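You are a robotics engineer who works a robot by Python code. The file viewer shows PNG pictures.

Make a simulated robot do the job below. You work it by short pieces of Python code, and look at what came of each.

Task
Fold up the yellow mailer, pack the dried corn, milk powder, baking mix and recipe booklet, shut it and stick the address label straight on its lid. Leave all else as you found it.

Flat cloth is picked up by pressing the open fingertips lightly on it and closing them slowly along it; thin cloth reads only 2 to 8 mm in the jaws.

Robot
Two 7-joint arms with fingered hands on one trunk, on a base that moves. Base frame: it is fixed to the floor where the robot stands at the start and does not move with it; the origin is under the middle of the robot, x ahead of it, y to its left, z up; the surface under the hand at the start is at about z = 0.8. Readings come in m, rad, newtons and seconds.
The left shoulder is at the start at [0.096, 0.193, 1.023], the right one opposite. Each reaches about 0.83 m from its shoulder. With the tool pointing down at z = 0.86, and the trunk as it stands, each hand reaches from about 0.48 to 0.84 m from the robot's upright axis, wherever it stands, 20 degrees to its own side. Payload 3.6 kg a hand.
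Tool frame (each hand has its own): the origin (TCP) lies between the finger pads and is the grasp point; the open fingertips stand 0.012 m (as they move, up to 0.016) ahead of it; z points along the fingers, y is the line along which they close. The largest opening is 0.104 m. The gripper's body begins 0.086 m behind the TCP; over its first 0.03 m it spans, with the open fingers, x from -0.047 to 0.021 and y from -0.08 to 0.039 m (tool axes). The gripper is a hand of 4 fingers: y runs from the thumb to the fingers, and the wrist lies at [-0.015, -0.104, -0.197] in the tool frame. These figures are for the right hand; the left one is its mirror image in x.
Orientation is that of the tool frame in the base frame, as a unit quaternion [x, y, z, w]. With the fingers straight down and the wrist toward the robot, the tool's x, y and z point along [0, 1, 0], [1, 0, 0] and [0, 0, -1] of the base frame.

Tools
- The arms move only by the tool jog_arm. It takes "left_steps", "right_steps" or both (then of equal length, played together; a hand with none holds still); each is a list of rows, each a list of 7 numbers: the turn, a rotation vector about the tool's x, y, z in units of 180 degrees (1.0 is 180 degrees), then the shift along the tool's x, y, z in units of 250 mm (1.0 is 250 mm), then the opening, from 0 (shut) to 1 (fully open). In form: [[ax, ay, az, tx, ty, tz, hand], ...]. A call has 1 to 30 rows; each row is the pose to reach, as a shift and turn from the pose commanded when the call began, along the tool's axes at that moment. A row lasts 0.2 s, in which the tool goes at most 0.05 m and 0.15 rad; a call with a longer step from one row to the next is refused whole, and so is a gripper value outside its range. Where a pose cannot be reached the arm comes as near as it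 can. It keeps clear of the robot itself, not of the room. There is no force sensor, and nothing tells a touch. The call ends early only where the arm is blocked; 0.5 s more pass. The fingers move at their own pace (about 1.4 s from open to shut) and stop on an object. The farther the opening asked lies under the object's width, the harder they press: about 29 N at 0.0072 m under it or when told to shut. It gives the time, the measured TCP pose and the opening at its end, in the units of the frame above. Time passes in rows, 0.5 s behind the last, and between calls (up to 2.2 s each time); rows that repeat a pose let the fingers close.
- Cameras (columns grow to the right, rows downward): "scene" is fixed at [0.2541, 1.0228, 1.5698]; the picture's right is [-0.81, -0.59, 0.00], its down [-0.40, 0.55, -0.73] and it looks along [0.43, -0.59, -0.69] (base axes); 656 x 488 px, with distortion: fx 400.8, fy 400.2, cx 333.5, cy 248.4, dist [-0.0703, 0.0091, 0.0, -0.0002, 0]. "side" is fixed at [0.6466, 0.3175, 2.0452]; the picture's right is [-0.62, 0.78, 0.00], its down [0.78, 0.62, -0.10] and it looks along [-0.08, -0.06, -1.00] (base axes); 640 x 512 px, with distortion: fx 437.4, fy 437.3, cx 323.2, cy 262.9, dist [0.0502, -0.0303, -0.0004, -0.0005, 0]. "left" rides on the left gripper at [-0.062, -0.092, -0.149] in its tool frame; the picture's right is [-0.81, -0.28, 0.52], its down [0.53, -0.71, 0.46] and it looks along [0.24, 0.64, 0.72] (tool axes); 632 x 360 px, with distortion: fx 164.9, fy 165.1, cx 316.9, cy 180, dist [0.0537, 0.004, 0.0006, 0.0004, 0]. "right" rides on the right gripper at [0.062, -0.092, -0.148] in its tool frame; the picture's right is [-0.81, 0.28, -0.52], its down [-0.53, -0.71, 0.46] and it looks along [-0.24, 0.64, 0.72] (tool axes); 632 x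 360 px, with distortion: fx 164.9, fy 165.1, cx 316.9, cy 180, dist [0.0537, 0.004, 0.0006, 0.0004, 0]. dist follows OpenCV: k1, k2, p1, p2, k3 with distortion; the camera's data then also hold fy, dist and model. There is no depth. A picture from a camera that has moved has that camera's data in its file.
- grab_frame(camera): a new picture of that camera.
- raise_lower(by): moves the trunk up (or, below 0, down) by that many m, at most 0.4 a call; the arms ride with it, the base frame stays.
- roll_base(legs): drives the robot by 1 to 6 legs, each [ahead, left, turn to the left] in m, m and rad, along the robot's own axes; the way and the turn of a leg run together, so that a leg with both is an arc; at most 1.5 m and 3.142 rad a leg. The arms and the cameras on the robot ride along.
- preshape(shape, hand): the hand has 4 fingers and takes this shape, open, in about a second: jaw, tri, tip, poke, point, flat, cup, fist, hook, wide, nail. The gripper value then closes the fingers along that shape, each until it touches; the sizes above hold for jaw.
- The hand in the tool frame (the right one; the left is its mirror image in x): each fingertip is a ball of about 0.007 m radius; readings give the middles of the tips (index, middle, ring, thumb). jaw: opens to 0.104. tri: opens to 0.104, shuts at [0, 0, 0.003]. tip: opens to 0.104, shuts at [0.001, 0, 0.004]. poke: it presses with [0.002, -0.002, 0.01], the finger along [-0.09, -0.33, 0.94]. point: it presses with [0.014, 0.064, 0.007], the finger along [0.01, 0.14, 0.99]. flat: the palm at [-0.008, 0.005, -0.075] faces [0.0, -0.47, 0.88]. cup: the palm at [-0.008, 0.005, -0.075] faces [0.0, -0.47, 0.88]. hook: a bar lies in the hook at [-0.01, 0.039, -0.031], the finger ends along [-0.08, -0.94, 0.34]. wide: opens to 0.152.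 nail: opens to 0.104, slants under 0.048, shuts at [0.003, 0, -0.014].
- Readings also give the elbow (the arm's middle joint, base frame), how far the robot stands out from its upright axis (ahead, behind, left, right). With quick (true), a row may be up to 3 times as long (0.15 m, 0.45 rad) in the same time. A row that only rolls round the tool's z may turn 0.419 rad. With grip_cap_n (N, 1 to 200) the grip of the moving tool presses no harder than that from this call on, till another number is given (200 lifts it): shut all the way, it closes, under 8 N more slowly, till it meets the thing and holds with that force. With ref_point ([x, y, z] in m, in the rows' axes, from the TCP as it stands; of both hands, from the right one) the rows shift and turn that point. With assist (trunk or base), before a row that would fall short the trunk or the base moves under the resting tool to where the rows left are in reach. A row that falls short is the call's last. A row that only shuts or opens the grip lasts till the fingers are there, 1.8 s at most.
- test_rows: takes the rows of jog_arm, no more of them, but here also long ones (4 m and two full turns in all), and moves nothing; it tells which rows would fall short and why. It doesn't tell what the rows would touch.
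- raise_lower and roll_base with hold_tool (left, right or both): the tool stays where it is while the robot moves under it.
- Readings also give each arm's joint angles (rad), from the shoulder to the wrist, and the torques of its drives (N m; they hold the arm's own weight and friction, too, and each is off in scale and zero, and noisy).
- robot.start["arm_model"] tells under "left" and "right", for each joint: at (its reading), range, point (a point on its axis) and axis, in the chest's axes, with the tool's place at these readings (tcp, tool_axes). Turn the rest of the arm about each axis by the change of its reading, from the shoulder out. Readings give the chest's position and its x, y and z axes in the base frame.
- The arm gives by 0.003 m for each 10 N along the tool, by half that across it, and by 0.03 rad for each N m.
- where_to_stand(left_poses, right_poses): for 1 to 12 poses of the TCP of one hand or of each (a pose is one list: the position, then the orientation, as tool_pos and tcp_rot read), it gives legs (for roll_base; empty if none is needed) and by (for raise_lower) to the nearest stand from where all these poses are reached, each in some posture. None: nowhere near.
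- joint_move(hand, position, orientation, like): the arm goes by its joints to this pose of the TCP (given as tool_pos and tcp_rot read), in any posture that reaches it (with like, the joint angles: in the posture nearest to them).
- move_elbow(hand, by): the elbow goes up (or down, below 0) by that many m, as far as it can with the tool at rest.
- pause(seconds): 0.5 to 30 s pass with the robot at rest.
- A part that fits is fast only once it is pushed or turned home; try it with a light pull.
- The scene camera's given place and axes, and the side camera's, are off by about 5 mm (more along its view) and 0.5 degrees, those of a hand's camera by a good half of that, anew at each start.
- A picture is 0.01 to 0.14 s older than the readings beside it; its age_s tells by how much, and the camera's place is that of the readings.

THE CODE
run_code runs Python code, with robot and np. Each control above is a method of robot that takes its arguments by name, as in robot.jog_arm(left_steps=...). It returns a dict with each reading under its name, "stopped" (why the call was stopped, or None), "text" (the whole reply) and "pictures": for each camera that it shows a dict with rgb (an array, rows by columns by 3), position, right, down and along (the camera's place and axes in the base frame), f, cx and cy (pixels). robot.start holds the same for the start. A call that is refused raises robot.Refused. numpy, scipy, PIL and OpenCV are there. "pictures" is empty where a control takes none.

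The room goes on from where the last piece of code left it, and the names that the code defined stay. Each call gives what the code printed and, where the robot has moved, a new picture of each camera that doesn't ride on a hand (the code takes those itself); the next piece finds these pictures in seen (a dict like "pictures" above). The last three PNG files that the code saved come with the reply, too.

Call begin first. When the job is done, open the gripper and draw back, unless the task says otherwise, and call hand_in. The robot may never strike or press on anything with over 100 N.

Request:
begin()

```text
The code runs in /workdir/runs/start0.
clock: 0.0
left_tool_pos: [0.4701, 0.3333, 1.0824]
left_tcp_rot: [0.707, 0.707, 0.0, 0.0]
left_width: 0.1034
left_shape: jaw
left_fingertips: [[-0.0061, 0.0579, 0.0032], [0.0113, 0.0591, 0.0038], [0.0287, 0.0605, -0.0003], [-0.0002, -0.059, 0.0018]]
left_joint angles: [2.175, 1.117, -0.555, 1.874, 1.396, -2.011, 0.571]
left_joint torques: [10.29, 0.75, 3.99, -0.96, -0.27, 0.56, 0.08]
left_elbow: [0.2481, 0.4636, 1.0393]
right_tool_pos: [0.4864, -0.075, 1.0024]
right_tcp_rot: [0.707, 0.707, 0.0, 0.0]
right_width: 0.1038
right_shape: jaw
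right_fingertips: [[0.0058, 0.0575, 0.003], [-0.0111, 0.0588, 0.0039], [-0.0279, 0.0587, -0.0006], [0.0003, -0.0589, 0.0024]]
right_joint angles: [2.258, 0.56, -0.974, 2.089, 1.225, -2.011, 1.299]
right_joint torques: [20.27, -0.76, 7.75, -0.28, -0.61, 0.08, 0.02]
right_elbow: [0.3693, -0.3382, 1.0499]
trunk travel left (down, up): [-0.25, 0.286]
robot x, y, heading: [0.0013, 0.0014, -0.003]
stands out: [0.562, 0.292, 0.542, 0.411]
chest position: [0.0795, 0.0002, 1.0342]
chest axes: [[0.8012, 0.0, -0.5984], [0.0, 1.0, 0.0], [0.5984, 0.0, 0.8012]]
at 0 s; pictures: scene, side
```

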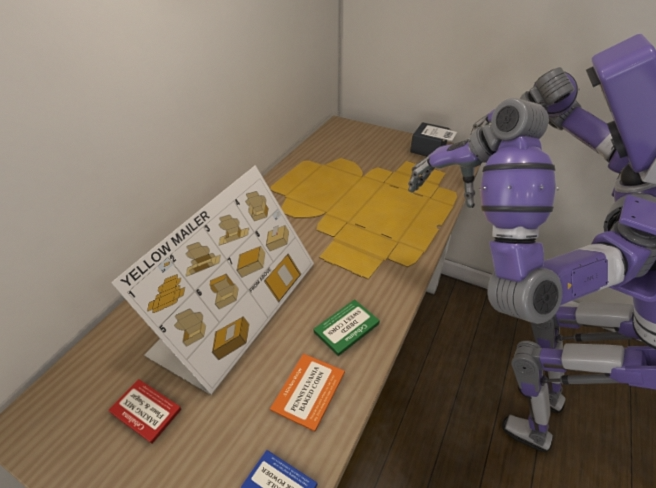

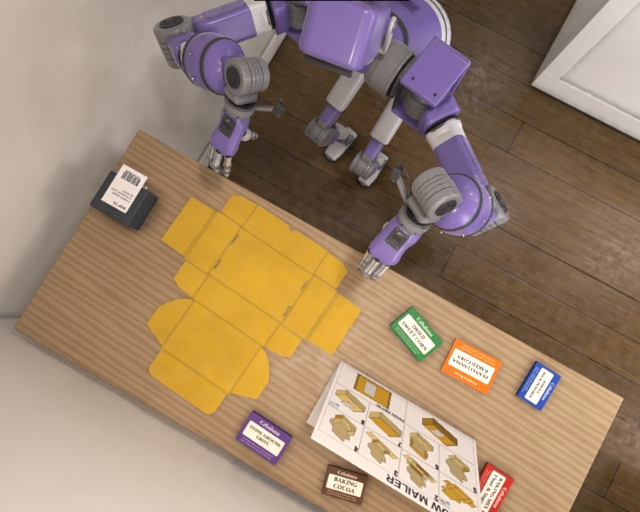

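```python
import cv2, json
from PIL import Image
print(robot.start.keys())
P=robot.start['pictures']
for k,v in P.items():
    print(k,{a:(b if a!='rgb' else b.shape) for a,b in v.items()})
print(robot.start['arm_model'])
def save(img,name,s=1,box=None):
    if box is not None:
        img=img[box[1]:box[3],box[0]:box[2]]
    if s!=1: img=cv2.resize(img,None,fx=s,fy=s,interpolation=cv2.INTER_CUBIC)
    Image.fromarray(img).save(name)
save(P['scene']['rgb'],'a.png',5,(100,150,330,400))
save(P['side']['rgb'],'b.png',4,(80,150,380,430))
save(P['side']['rgb'],'c.png',4,(220,290,580,512))
```

```text
dict_keys(['stopped', 'text', 'clock', 'left_tool_pos', 'left_tcp_rot', 'left_width', 'left_shape', 'left_fingertips', 'left_joint angles', 'left_joint torques', 'left_elbow', 'right_tool_pos', 'right_tcp_rot', 'right_width', 'right_shape', 'right_fingertips', 'right_joint angles', 'right_joint torques', 'right_elbow', 'trunk travel left (down, up)', 'robot x, y, heading', 'stands out', 'chest position', 'chest axes', 'pictures', 'arm_model'])
scene {'position': array([0.2541, 1.0228, 1.5698]), 'right': array([-0.808 , -0.5892,  0.    ]), 'down': array([-0.4045,  0.5548, -0.727 ]), 'along': array([ 0.4283, -0.5874, -0.6866]), 'f': 400.8, 'cx': 333.5, 'cy': 248.4, 'fy': 400.2, 'dist': array([-0.0703,  0.0091,  0.    , -0.0002,  0.    ]), 'model': 'radial', 'age_s': 0.127, 'rgb': (488, 656, 3)}
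right {'position': array([ 0.393 , -0.0124,  1.153 ]), 'right': array([ 0.2755, -0.811 ,  0.5161]), 'down': array([-0.7141, -0.5321, -0.4549]), 'along': array([ 0.6435, -0.2433, -0.7257]), 'f': 164.9, 'cx': 316.9, 'cy': 180.0, 'fy': 165.1, 'dist': array([0.0537, 0.004 , 0.0006, 0.0004, 0.    ]), 'model': 'radial', 'age_s': 0.109, 'rgb': (360, 632, 3)}
left {'position': array([0.3779, 0.2708, 1.2285]), 'right': array([-0.2756, -0.8107, -0.5165]), 'down': array([-0.7127,  0.5329, -0.456 ]), 'along': array([ 0.645 ,  0.2425, -0.7247]), 'f': 164.9, 'cx': 316.9, 'cy': 180.0, 'fy': 165.1, 'dist': array([0.0537, 0.004 , 0.0006, 0.0004, 0.    ]), 'model': 'radial', 'age_s': 0.11, 'rgb': (360, 632, 3)}
side {'position': array([0.6466, 0.3175, 2.0452]), 'right': array([-0.6217,  0.7833,  0.    ]), 'down': array([ 0.7795,  0.6187, -0.0978]), 'along': array([-0.0766, -0.0608, -0.9952]), 'f': 437.4, 'cx': 323.2, 'cy': 262.9, 'fy': 437.3, 'dist': array([ 0.0502, -0.0303, -0.0004, -0.0005,  0.    ]), 'model': 'radial', 'age_s': 0.106, 'rgb': (512, 640, 3)}
{'left': {'at': [2.17433, 1.11771, -0.55571, 1.87379, 1.39679, -2.0101, 0.57037], 'range': [[-1.15192, 2.96706], [-0.40143, 2.56563], [-2.56563, 2.56563], [0.03491, 2.51327], [-2.86234, 2.86234], [-2.00713, 2.00713], [-3.00197, 3.00197]], 'point': [[0.02, 0.1246, 0.0], [0.02, 0.1926, 0.0], [0.0537, 0.2768, 0.0233], [0.1298, 0.4664, 0.1058], [0.121, 0.4444, 0.1995], [0.0829, 0.3487, 0.366], [0.1357, 0.3487, 0.3506]], 'axis': [[0.0, -1.0, 0.0], [-0.5676, 0.0, 0.8233], [-0.3604, -0.8991, -0.2484], [0.9283, -0.3718, -0.0009], [0.1949, 0.4886, -0.8504], [-0.1512, -0.8417, -0.5183], [-0.96, 0.0001, 0.28]], 'slides': [False, False, False, False, False, False, False], 'tcp': [0.2845, 0.3337, 0.2704], 'tool_axes': [[0.0, 1.0, -0.0001], [0.8014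, 0.0, 0.5982], [0.5982, -0.0001, -0.8014]]}, 'right': {'at': [2.25933, 0.5599, -0.97372, 2.08986, 1.22452, -2.0101, 1.29922], 'range': [[-1.15192, 2.96706], [-0.40143, 2.56563], [-2.56563, 2.56563], [0.03491, 2.51327], [-2.86234, 2.86234], [-2.00713, 2.00713], [-3.00197, 3.00197]], 'point': [[0.02, -0.1246, 0.0], [0.02, -0.1926, 0.0], [0.0812, -0.2423, 0.0504], [0.2236, -0.3379, 0.1888], [0.2086, -0.2608, 0.2452], [0.1419, -0.0901, 0.3141], [0.1947, -0.0901, 0.2987]], 'axis': [[0.0, -1.0, 0.0], [0.6353, 0.0, -0.7722], [0.6543, -0.5311, 0.5383], [-0.756, -0.4763, 0.449], [-0.3403, 0.8719, 0.3521], [0.2695, -0.2684, 0.9249], [0.9601, -0.0001, -0.2798]], 'slides': [False, False, False, False, False, False, False], 'tcp': [0.3437, -0.0751, 0.2186], 'tool_axes': [[0.0001, 1.0, 0.0001], [0.8012, -0.0001, 0.5984], [0.5984, 0.0, -0.8012]]}}
at 0 s; pictures: a.png, b.png, c.png
```

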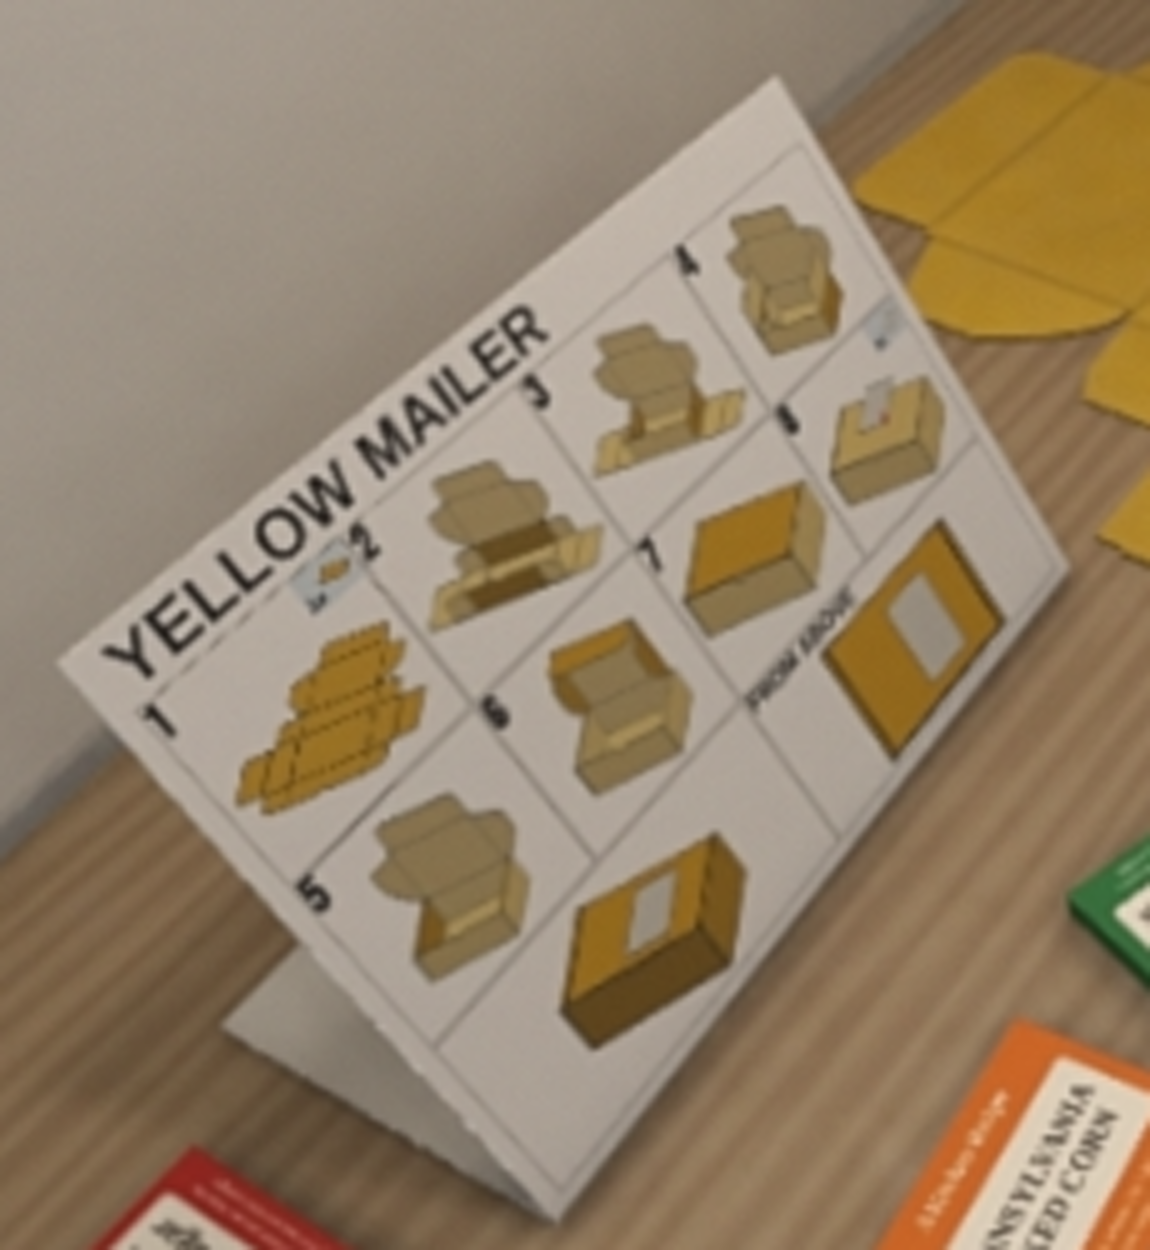

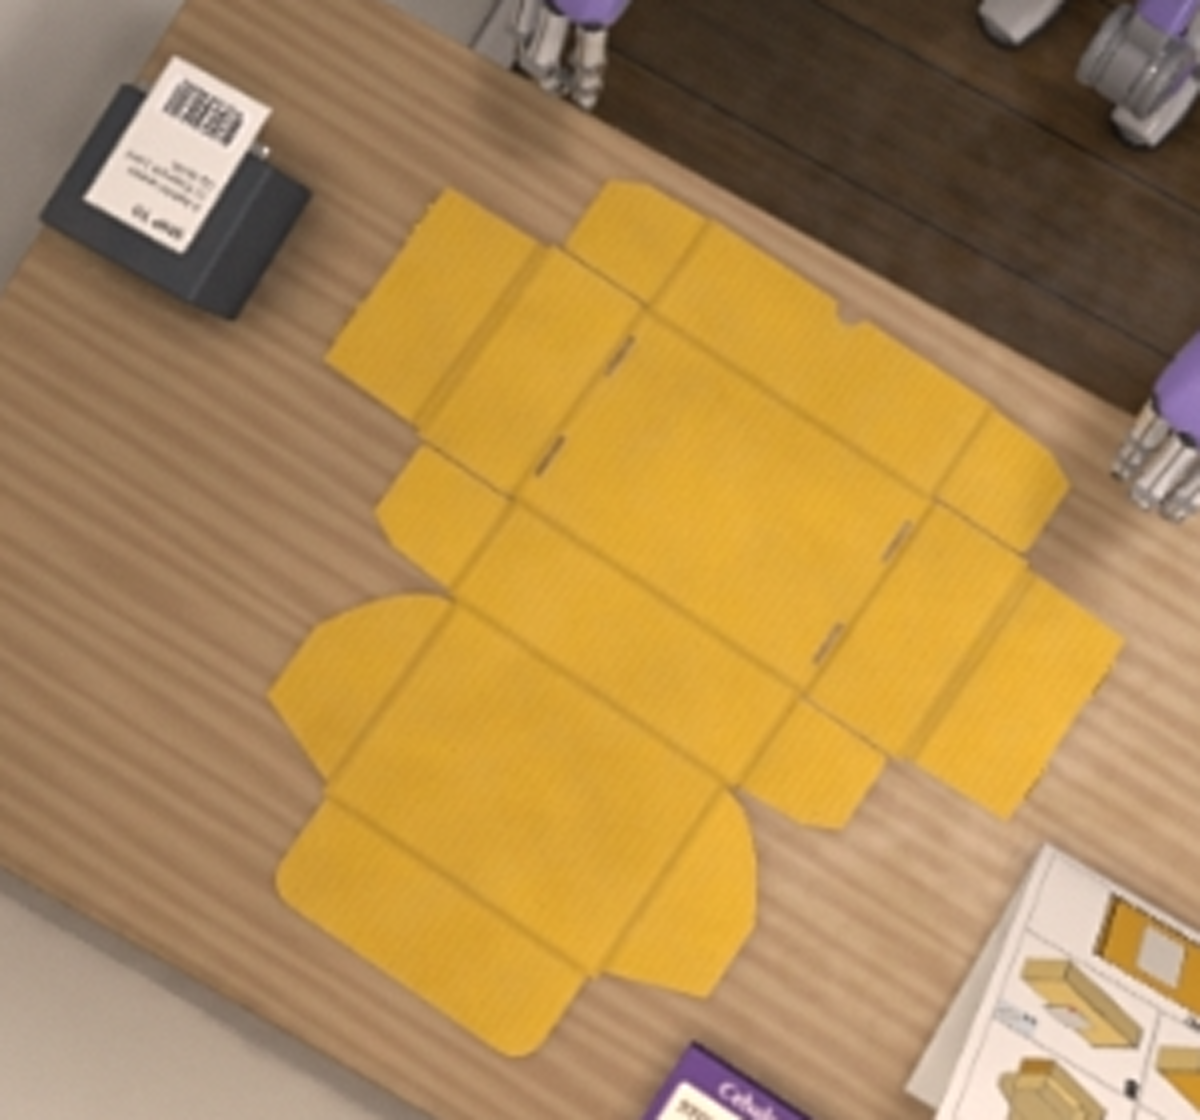

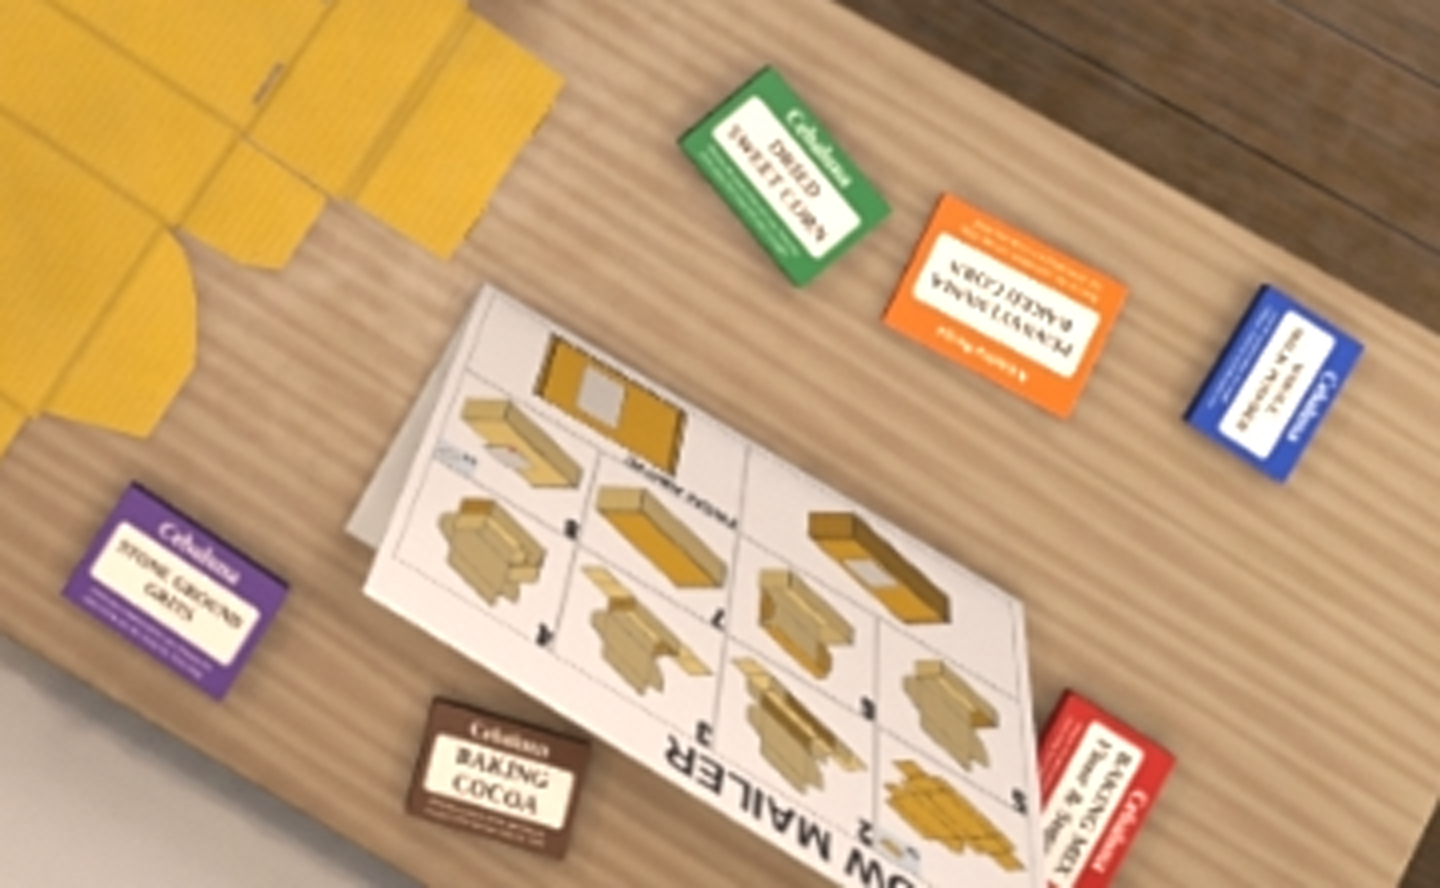

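```python
from scipy.spatial.transform import Rotation as Rot
def Kd(c):
    return np.array([[c['f'],0,c['cx']],[0,c.get('fy',c['f']),c['cy']],[0,0,1.]]),np.array(c['dist'],float)
def Rc(c): return np.array([c['right'],c['down'],c['along']],float)
def proj(c,pts):
    pts=np.asarray(pts,float).reshape(-1,3)
    q=(pts-c['position'])@Rc(c).T
    K,d=Kd(c)
    x=q[:,0]/q[:,2];y=q[:,1]/q[:,2]
    r2=x*x+y*y
    rad=1+d[0]*r2+d[1]*r2**2+d[4]*r2**3
    xd=x*rad+2*d[2]*x*y+d[3]*(r2+2*x*x)
    yd=y*rad+d[2]*(r2+2*y*y)+2*d[3]*x*y
    uv=np.stack([K[0,0]*xd+K[0,2],K[1,1]*yd+K[1,2]],1)
    uv[q[:,2]<=0.005]=-1000
    return uv
def ray(c,u,v):
    K,d=Kd(c)
    p=cv2.undistortPointsIter(np.array([[[u,v]]],float),K,d,None,None,(cv2.TERM_CRITERIA_COUNT|cv2.TERM_CRITERIA_EPS,100,1e-9))[0,0]
    r=np.array([p[0],p[1],1.])@Rc(c)
    return r/np.linalg.norm(r)
def atz(c,u,v,z):
    r=ray(c,u,v);return c['position']+r*(z-c['position'][2])/r[2]
def tri(obs):
    A=np.zeros((3,3));b=np.zeros(3)
    for c,u,v in obs:
        r=ray(c,u,v);M=np.eye(3)-np.outer(r,r);A+=M;b+=M@c['position']
    p=np.linalg.solve(A,b)
    return p,[np.round(proj(c,p)[0]-[u,v],1) for c,u,v in obs]
def ortho(c,z,xr,yr,res=0.001,grid=0.05,name=None):
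    # image: up=+x, left=+y
    xs=np.arange(xr[1],xr[0],-res);ys=np.arange(yr[1],yr[0],-res)
    X,Y=np.meshgrid(xs,ys,indexing='ij')
    uv=proj(c,np.stack([X,Y,np.full_like(X,z)],-1)).reshape(X.shape+(2,)).astype(np.float32)
    im=cv2.remap(c['rgb'],uv[...,0],uv[...,1],cv2.INTER_CUBIC)
    if grid:
        ov=im.copy()
        for x in np.arange(np.ceil(xr[0]/grid)*grid,xr[1],grid):
            r=int(round((xr[1]-x)/res));cv2.line(ov,(0,r),(im.shape[1],r),(0,255,255),1)
        for y in np.arange(np.ceil(yr[0]/grid)*grid,yr[1],grid):
            r=int(round((yr[1]-y)/res));cv2.line(ov,(r,0),(r,im.shape[0]),(0,255,255),1)
        im=cv2.addWeighted(im,0.75,ov,0.25,0)
        for x in np.arange(np.ceil(xr[0]/grid)*grid,xr[1],grid):
            r=int(round((xr[1]-x)/res));cv2.putText(im,'%.2f'%x,(2,r-2),0,0.4,(0,0,255),1)
        for y in np.arange(np.ceil(yr[0]/grid)*grid,yr[1],grid):
            r=int(round((yr[1]-y)/res));cv2.putText(im,'%.2f'%y,(r+1,12),0,0.4,(0,0,255),1)
    if name: Image.fromarray(im).save(name)
    return im
ortho(P['side'],0.8,(0.35,1.2),(-0.45,1.2),0.0011,name='a.png')
save(P['left']['rgb'],'b.png',2);save(P['right']['rgb'],'c.png',2)
```

```text
at 0 s; pictures: a.png, b.png, c.png
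```

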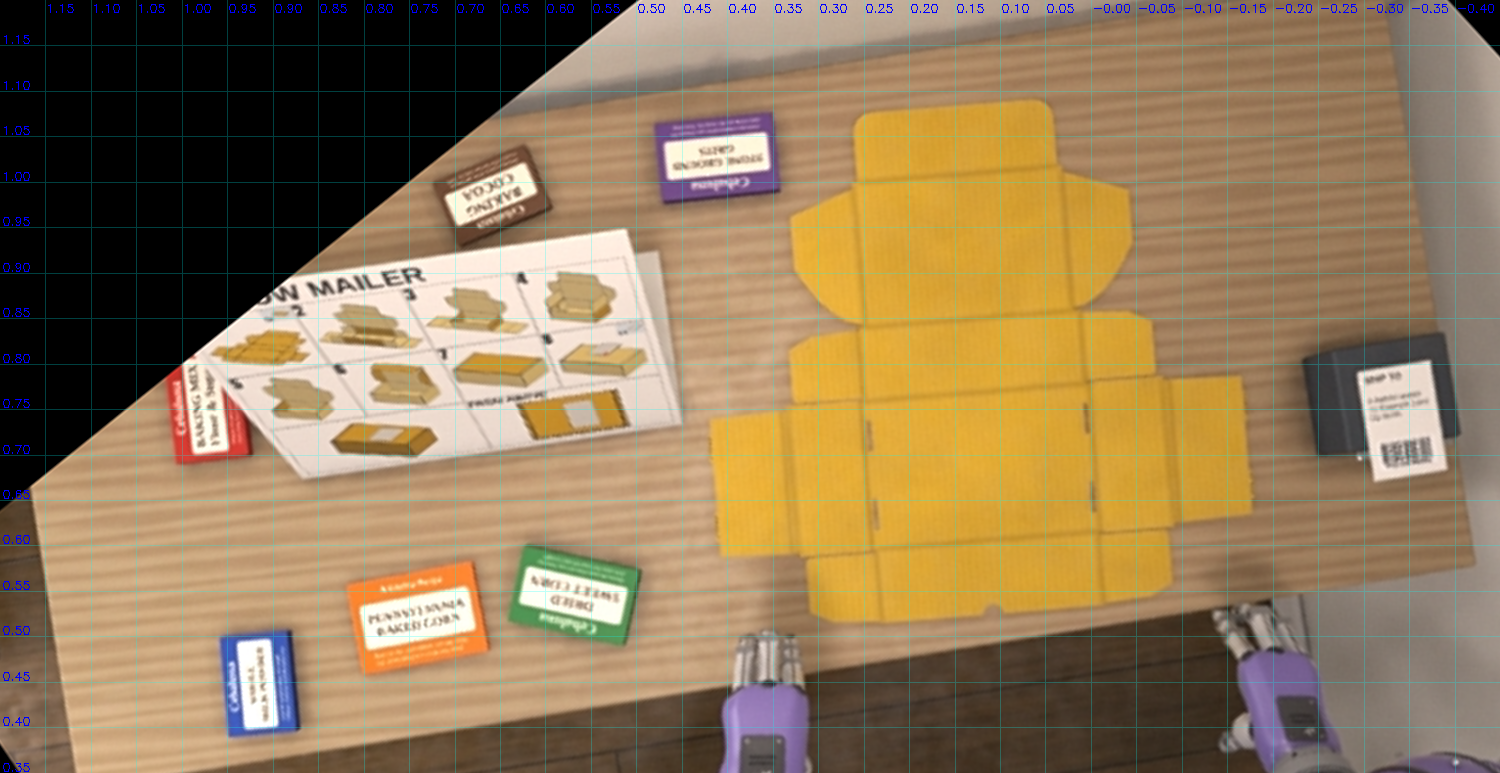

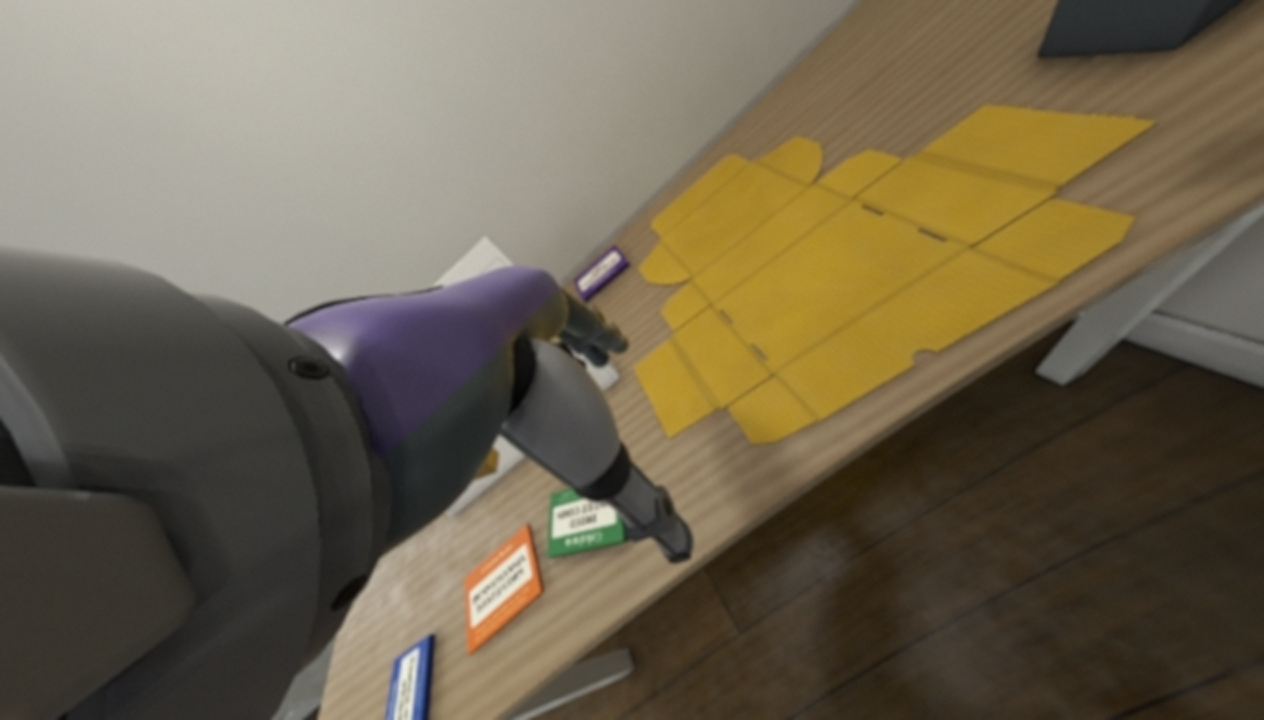

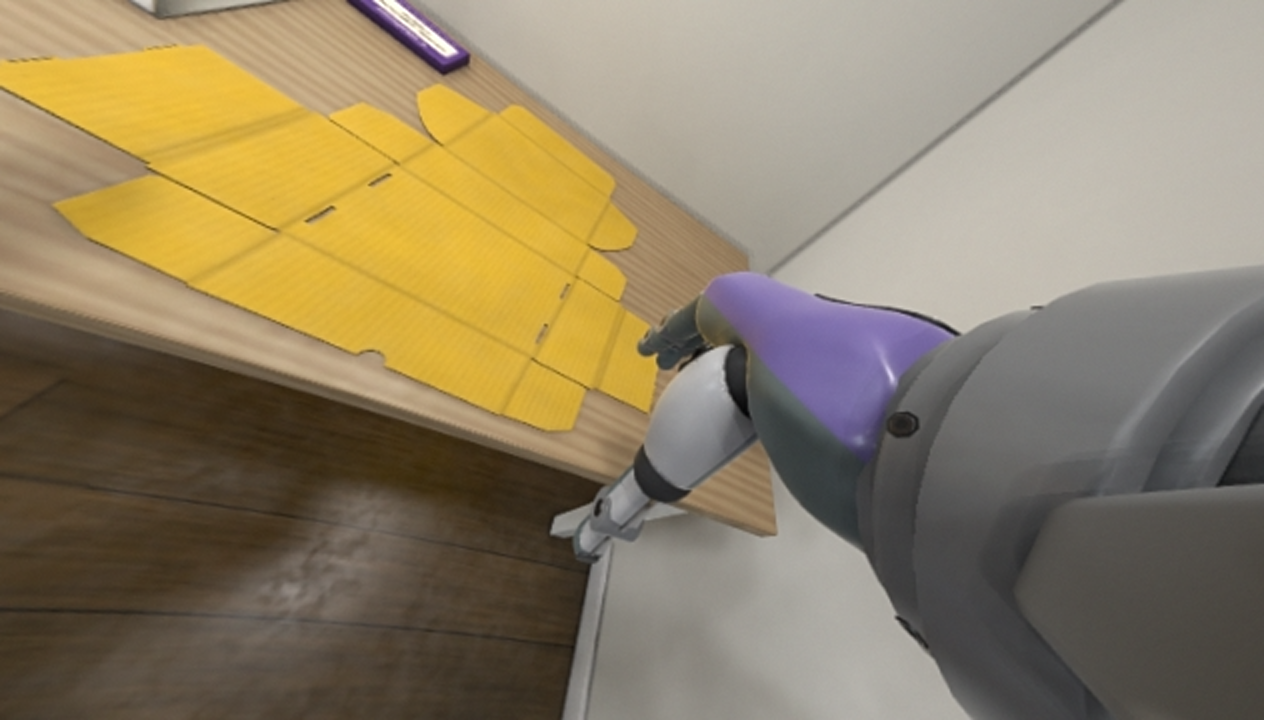

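```python
S=P['scene'];T=P['side']
def und(c):
    K,d=Kd(c);return cv2.undistort(c['rgb'],K,d)
# card corners in scene
src=np.float32([[100+57/5,150+662/5],[100+777/5,150+75/5],[100+1068/5,150+572/5],[100+558/5,150+1222/5]])
dst=np.float32([[0,0],[1400,0],[1400,1000],[0,1000]])
H=cv2.getPerspectiveTransform(src,dst)
save(cv2.warpPerspective(S['rgb'],H,(1400,1000),flags=cv2.INTER_CUBIC),'a.png')
ortho(S,0.8,(0.35,1.2),(-0.45,1.2),0.0011,name='b.png')
ortho(P['right'],0.8,(0.45,1.15),(-0.3,0.5),0.0007,name='c.png')
```

```text
at 0 s; pictures: a.png, b.png, c.png
```

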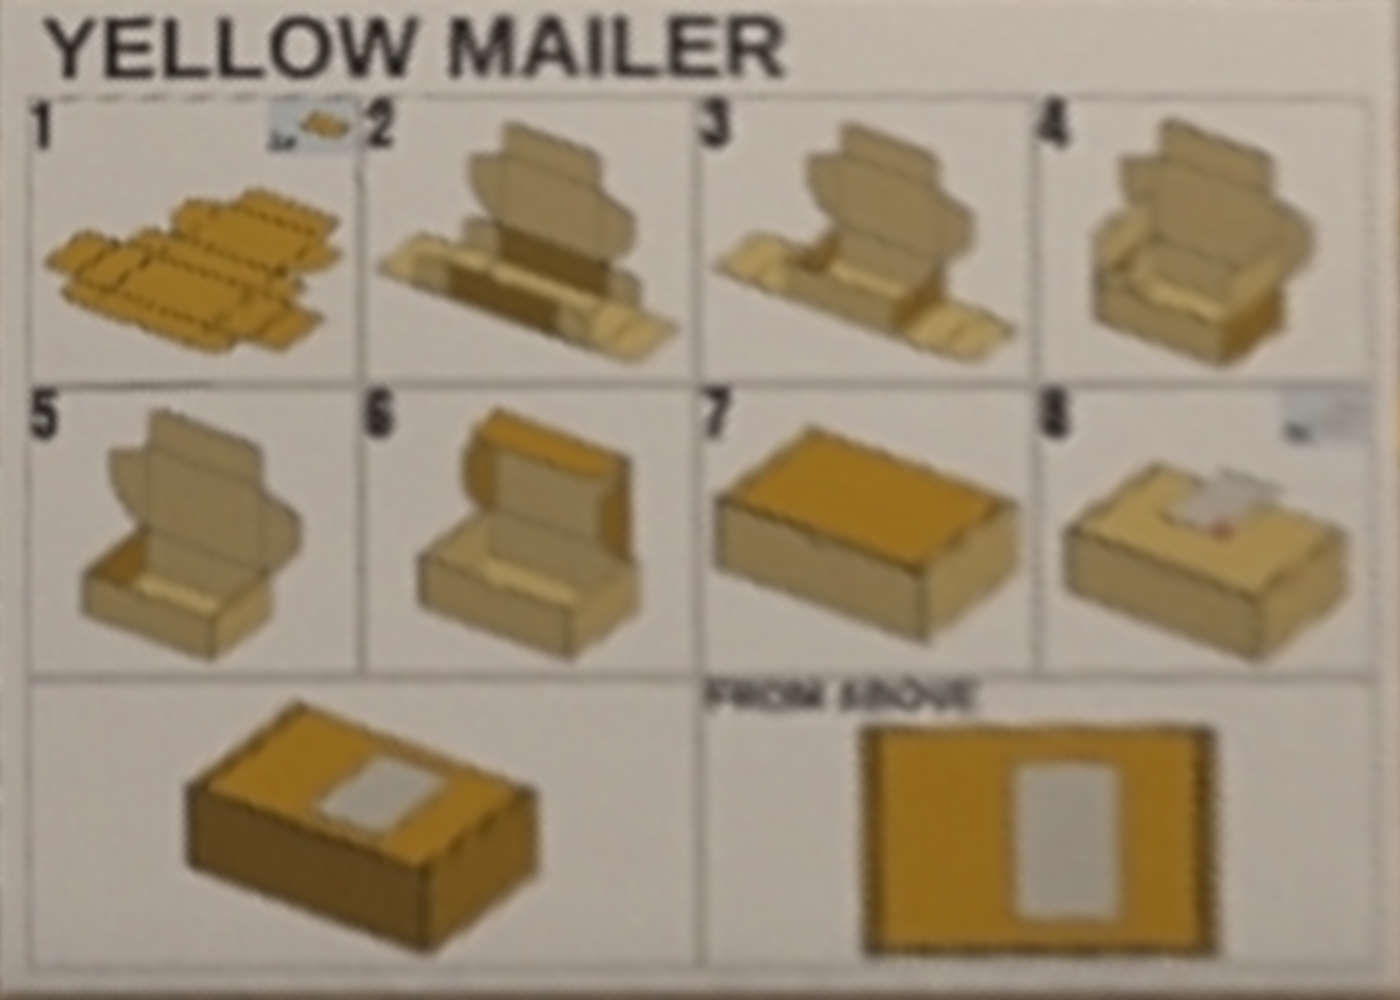

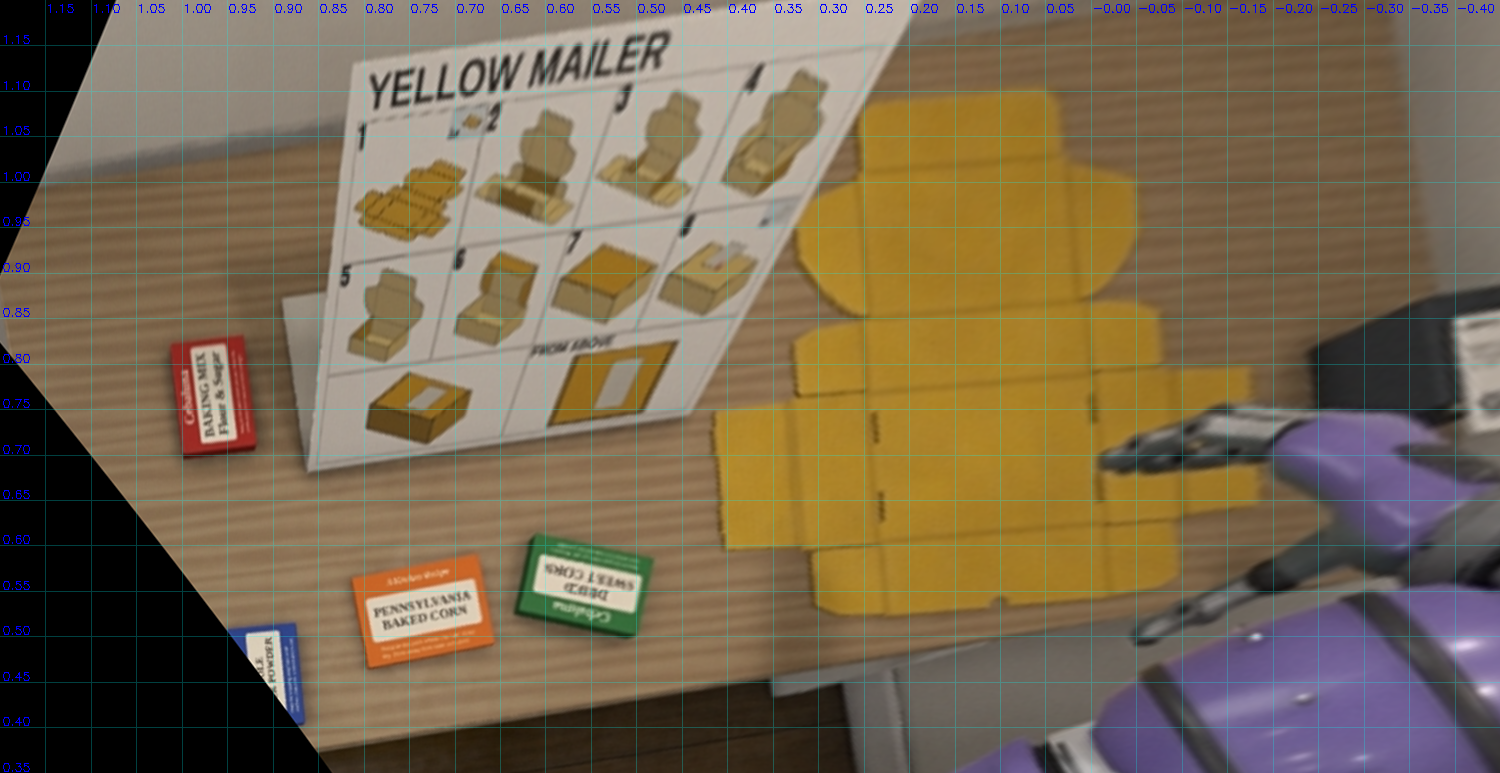

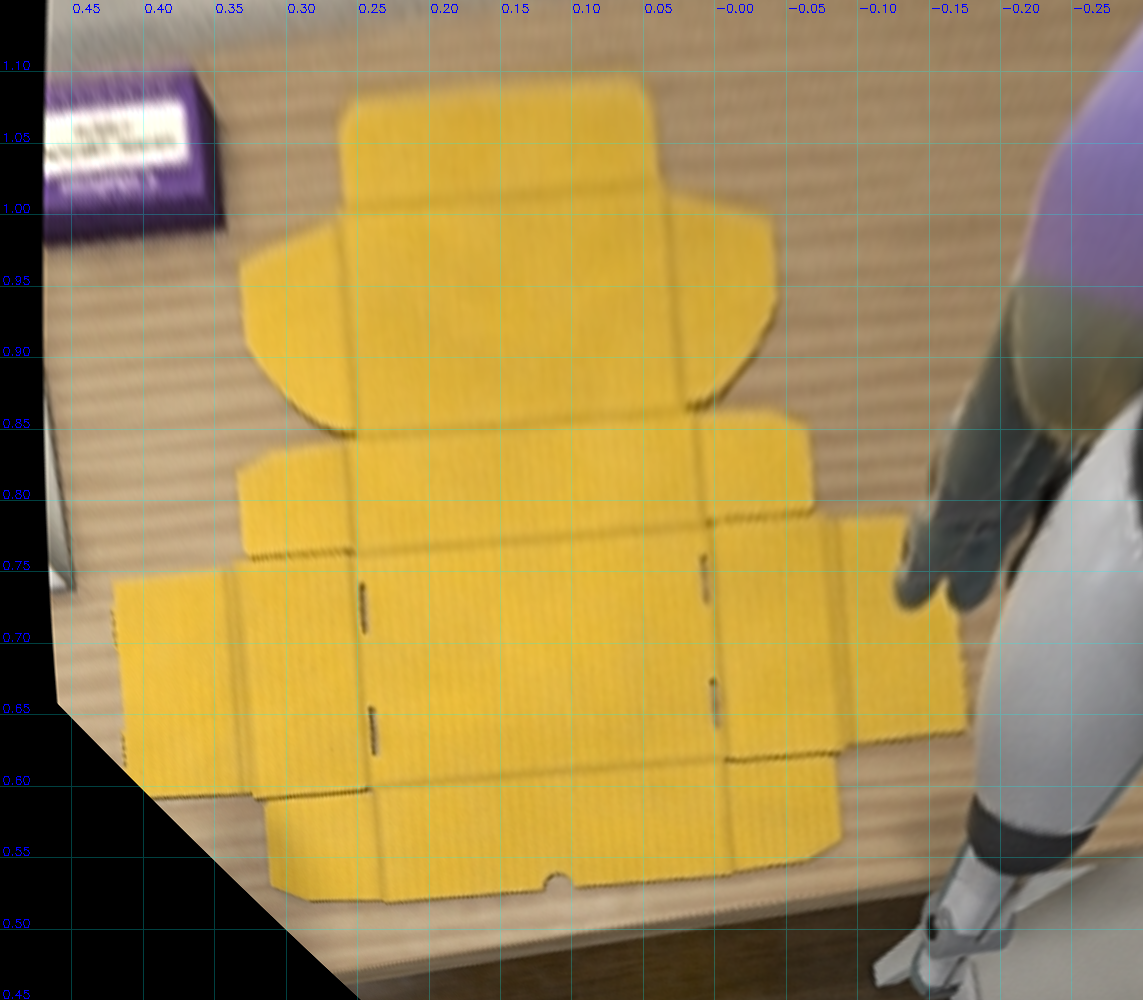

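```python
last=robot.start
def show(r,keys=None):
    for h in ('left','right'):
        print(h,np.round(r[h+'_tool_pos'],4),np.round(r[h+'_tcp_rot'],3),'w',r[h+'_width'],'q',np.round(r[h+'_joint angles'],2),'elb',np.round(r[h+'_elbow'],2))
    print('chest',r['chest position'],np.round(np.degrees(np.arcsin(-r['chest axes'][0][2])),1),'trav',r['trunk travel left (down, up)'],'base',r['robot x, y, heading'],'stop',r['stopped'])
tr=[(0,last['chest position'],last['chest axes'])]
for i in range(3):
    last=robot.raise_lower(by=0.08);show(last)
    tr.append((0.08*(i+1),last['chest position'],last['chest axes']))
print(last['text'])
```

```text
left [0.4702 0.3341 1.1602] [ 0.707  0.707  0.    -0.001] w 0.1034 q [ 2.13  1.07 -0.57  1.81  1.35 -2.02  0.54] elb [0.25 0.46 1.12]
right [ 0.4871 -0.0768  1.0833] [ 0.707  0.707 -0.001  0.   ] w 0.1038 q [ 2.18  0.54 -0.96  2.03  1.19 -2.01  1.24] elb [ 0.36 -0.33  1.13]
chest [0.066, -0.0012, 1.1063] 32.9 trav [-0.33, 0.206] base [0.0013, 0.0014, -0.003] stop None
left [0.4696 0.3341 1.2398] [ 0.707  0.707 -0.001  0.   ] w 0.1034 q [ 2.05  1.04 -0.58  1.77  1.32 -2.02  0.51] elb [0.24 0.45 1.2 ]
right [ 0.4867 -0.0736  1.1629] [ 0.707  0.707 -0.001  0.   ] w 0.1038 q [ 2.07  0.52 -0.94  1.98  1.15 -2.01  1.19] elb [ 0.35 -0.33  1.2 ]
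chest [0.0511, -0.0002, 1.1844] 27.6 trav [-0.41, 0.126] base [0.0013, 0.0014, -0.003] stop None
left [0.4705 0.3338 1.3197] [ 0.707  0.707 -0.002 -0.002] w 0.1034 q [ 1.79  0.96 -0.53  1.69  1.2  -2.01  0.44] elb [0.23 0.44 1.28]
right [ 0.4866 -0.0749  1.2416] [ 0.707  0.708  0.    -0.001] w 0.1038 q [ 1.8   0.47 -0.88  1.89  1.02 -2.    1.08] elb [ 0.33 -0.32  1.26]
chest [0.02, -0.0006, 1.2721] 17.1 trav [-0.49, 0.046] base [0.0013, 0.0014, -0.003] stop None
clock: 4.6
left_tool_pos: [0.4705, 0.3338, 1.3197]
left_tcp_rot: [0.707, 0.707, -0.002, -0.002]
left_width: 0.1034
left_shape: jaw
left_fingertips: [[-0.0061, 0.0579, 0.0032], [0.0113, 0.0591, 0.0038], [0.0287, 0.0605, -0.0003], [-0.0002, -0.059, 0.0018]]
left_joint angles: [1.794, 0.955, -0.531, 1.693, 1.197, -2.009, 0.443]
left_joint torques: [12.63, 0.6, 4.15, -0.24, -0.11, 0.48, 0.11]
left_elbow: [0.2345, 0.4369, 1.2766]
right_tool_pos: [0.4866, -0.0749, 1.2416]
right_tcp_rot: [0.707, 0.708, 0.0, -0.001]
right_width: 0.1038
right_shape: jaw
right_fingertips: [[0.0058, 0.0575, 0.003], [-0.0111, 0.0588, 0.0039], [-0.0279, 0.0587, -0.0006], [0.0003, -0.0589, 0.0024]]
right_joint angles: [1.796, 0.469, -0.883, 1.894, 1.018, -2.005, 1.075]
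right_joint torques: [22.38, -1.18, 8.21, 1.62, -0.43, 0.13, 0.06]
right_elbow: [0.3296, -0.3164, 1.2628]
trunk travel left (down, up): [-0.49, 0.046]
robot x, y, heading: [0.0013, 0.0014, -0.003]
stands out: [0.563, 0.26, 0.515, 0.387]
chest position: [0.02, -0.0006, 1.2721]
chest axes: [[0.9557, 0.0, -0.2943], [0.0, 1.0, 0.0], [0.2943, 0.0, 0.9557]]
at 5 s; pictures: scene, side
```

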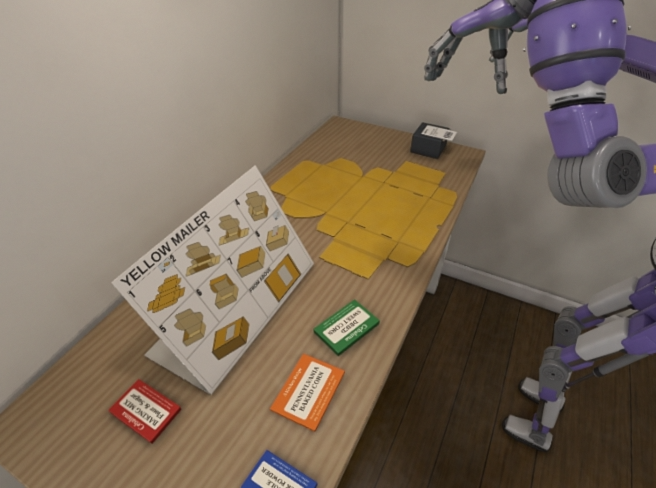

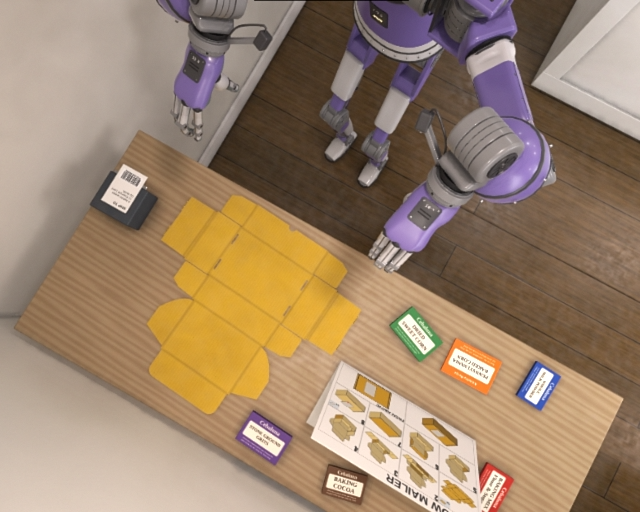

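```python
from scipy.optimize import least_squares
AM=robot.start['arm_model']
def rv(v): return Rot.from_rotvec(v).as_matrix()
def rod(a,t):
    K=np.array([[0,-a[2],a[1]],[a[2],0,-a[0]],[-a[1],a[0],0]]);return np.eye(3)+np.sin(t)*K+(1-np.cos(t))*K@K
_AM={h:dict(at=np.array(AM[h]['at']),pt=np.array(AM[h]['point']),ax=np.array([np.array(a)/np.linalg.norm(a) for a in AM[h]['axis']]),tcp=np.array(AM[h]['tcp']),R=Rot.from_matrix(np.array(AM[h]['tool_axes']).T).as_matrix(),rng=np.array(AM[h]['range'])) for h in AM}
def fk(h,q,full=False):
    m=_AM[h];R=np.eye(3);t=np.zeros(3);pts=[];axs=[]
    for i in range(7):
        pts.append(R@m['pt'][i]+t);axs.append(R@m['ax'][i])
        Ri=rod(m['ax'][i],q[i]-m['at'][i]);ti=m['pt'][i]-Ri@m['pt'][i]
        t=R@ti+t;R=R@Ri
    p=R@m['tcp']+t;Rt=R@m['R']
    return (p,Rt,np.array(pts),np.array(axs)) if full else (p,Rt)
def chest(r): return np.array(r['chest position']),Rot.from_matrix(np.array(r['chest axes']).T).as_matrix()
for h in ('left','right'):
    cp,cR=chest(last);p,R=fk(h,last[h+'_joint angles']);print(cp+cR@p,last[h+'_tool_pos'])
def ik(h,p,R,ch,q0,iters=60):
    cp,cR=ch;pt=cR.T@(np.array(p)-cp);Rt=cR.T@R;m=_AM[h];q=np.clip(np.array(q0,float),m['rng'][:,0],m['rng'][:,1])
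    for it in range(iters):
        pp,RR,pts,axs=fk(h,q,True)
        e=np.r_[pt-pp,0.3*Rot.from_matrix(Rt@RR.T).as_rotvec()]
        if np.linalg.norm(e)<2e-4: break
        J=np.vstack([np.cross(axs,pp-pts).T,0.3*axs.T])
        free=np.ones(7,bool)
        for k in range(3):
            Jf=J*free
            dq=Jf.T@np.linalg.solve(Jf@Jf.T+1e-4*np.eye(6),e)
            bad=((q<=m['rng'][:,0]+1e-6)&(dq<0))|((q>=m['rng'][:,1]-1e-6)&(dq>0))
            if not bad.any():break
            free&=~bad
        s=np.abs(dq).max()
        if s>0.3:dq*=0.3/s
        q=np.clip(q+dq,m['rng'][:,0],m['rng'][:,1])
    return q,np.linalg.norm(e),cp+cR@pts[3]
R0=np.array([[0,1,0],[1,0,0],[0,0,-1.]]).T
def Rz(d): return rv([0,0,np.radians(d)])
def Ry(d): return rv([0,np.radians(d),0])
def Rx(d): return rv([np.radians(d),0,0])
def ori(yaw=0,pitch=0,roll=0):
    # pitch>0: fingers swing forward (away from wrist side); roll about the heading axis; yaw about vertical
    return Rz(yaw)@Rx(roll)@Ry(-pitch)@R0
seeds=[[2.1,1.1,-0.55,1.87,1.4,-2,0.57],[2.2,0.56,-0.97,2.0,1.2,-2,1.3],[1,0.8,-0.5,1.2,1,-1,0.5],[0.8,0.3,0,1.2,0,-0.5,0],[1,0.8,-0.5,1.2,-1.5,1,-2]]
for (d,cp,ca) in tr:
    ch=(np.array(cp),Rot.from_matrix(np.array(ca).T).as_matrix())
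    print('trunk',d)
    for yaw,pitch in [(0,0),(0,30),(0,60),(45,0),(90,0),(90,30),(90,60),(135,0),(135,30),(-45,0)]:
        s=''
        for x in np.arange(0.25,0.86,0.05):
            best=min(ik('right',[x,-0.1,0.82],ori(yaw,pitch),ch,q0)[1] for q0 in seeds[:4])
            s+='#' if best<1e-3 else '.'
        print('  ',yaw,pitch,s)
```

```text
[0.47040673 0.3339188  1.3189086 ] [0.4705, 0.3338, 1.3197]
[ 0.48693073 -0.07519623  1.24165159] [0.4866, -0.0749, 1.2416]
trunk 0
   0 0 ....#######..
   0 30 .....########
   0 60 ....#########
   45 0 ...########..
   90 0 ..#######....
   90 30 .########....
   90 60 ########.....
   135 0 ########.....
   135 30 ######.......
   -45 0 ...########..
trunk 0.08
   0 0 ....#######..
   0 30 ....########.
   0 60 ############.
   45 0 ...#######...
   90 0 .########....
   90 30 ########.....
   90 60 #######......
   135 0 #######......
   135 30 ######.......
   -45 0 ..########...
trunk 0.16
   0 0 ..#########..
   0 30 ############.
   0 60 ###########..
   45 0 ..########...
   90 0 ########.....
   90 30 ########.....
   90 60 ######.......
   135 0 #######......
   135 30 #####........
   -45 0 ##########...
trunk 0.24
   0 0 #########....
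   0 30 ##########...
   0 60 #########....
   45 0 #########....
   90 0 #######......
   90 30 ######.......
   90 60 ####.........
   135 0 ######.......
   135 30 ####.........
   -45 0 #########....
at 5 s; pictures: none, as the robot has not moved
```

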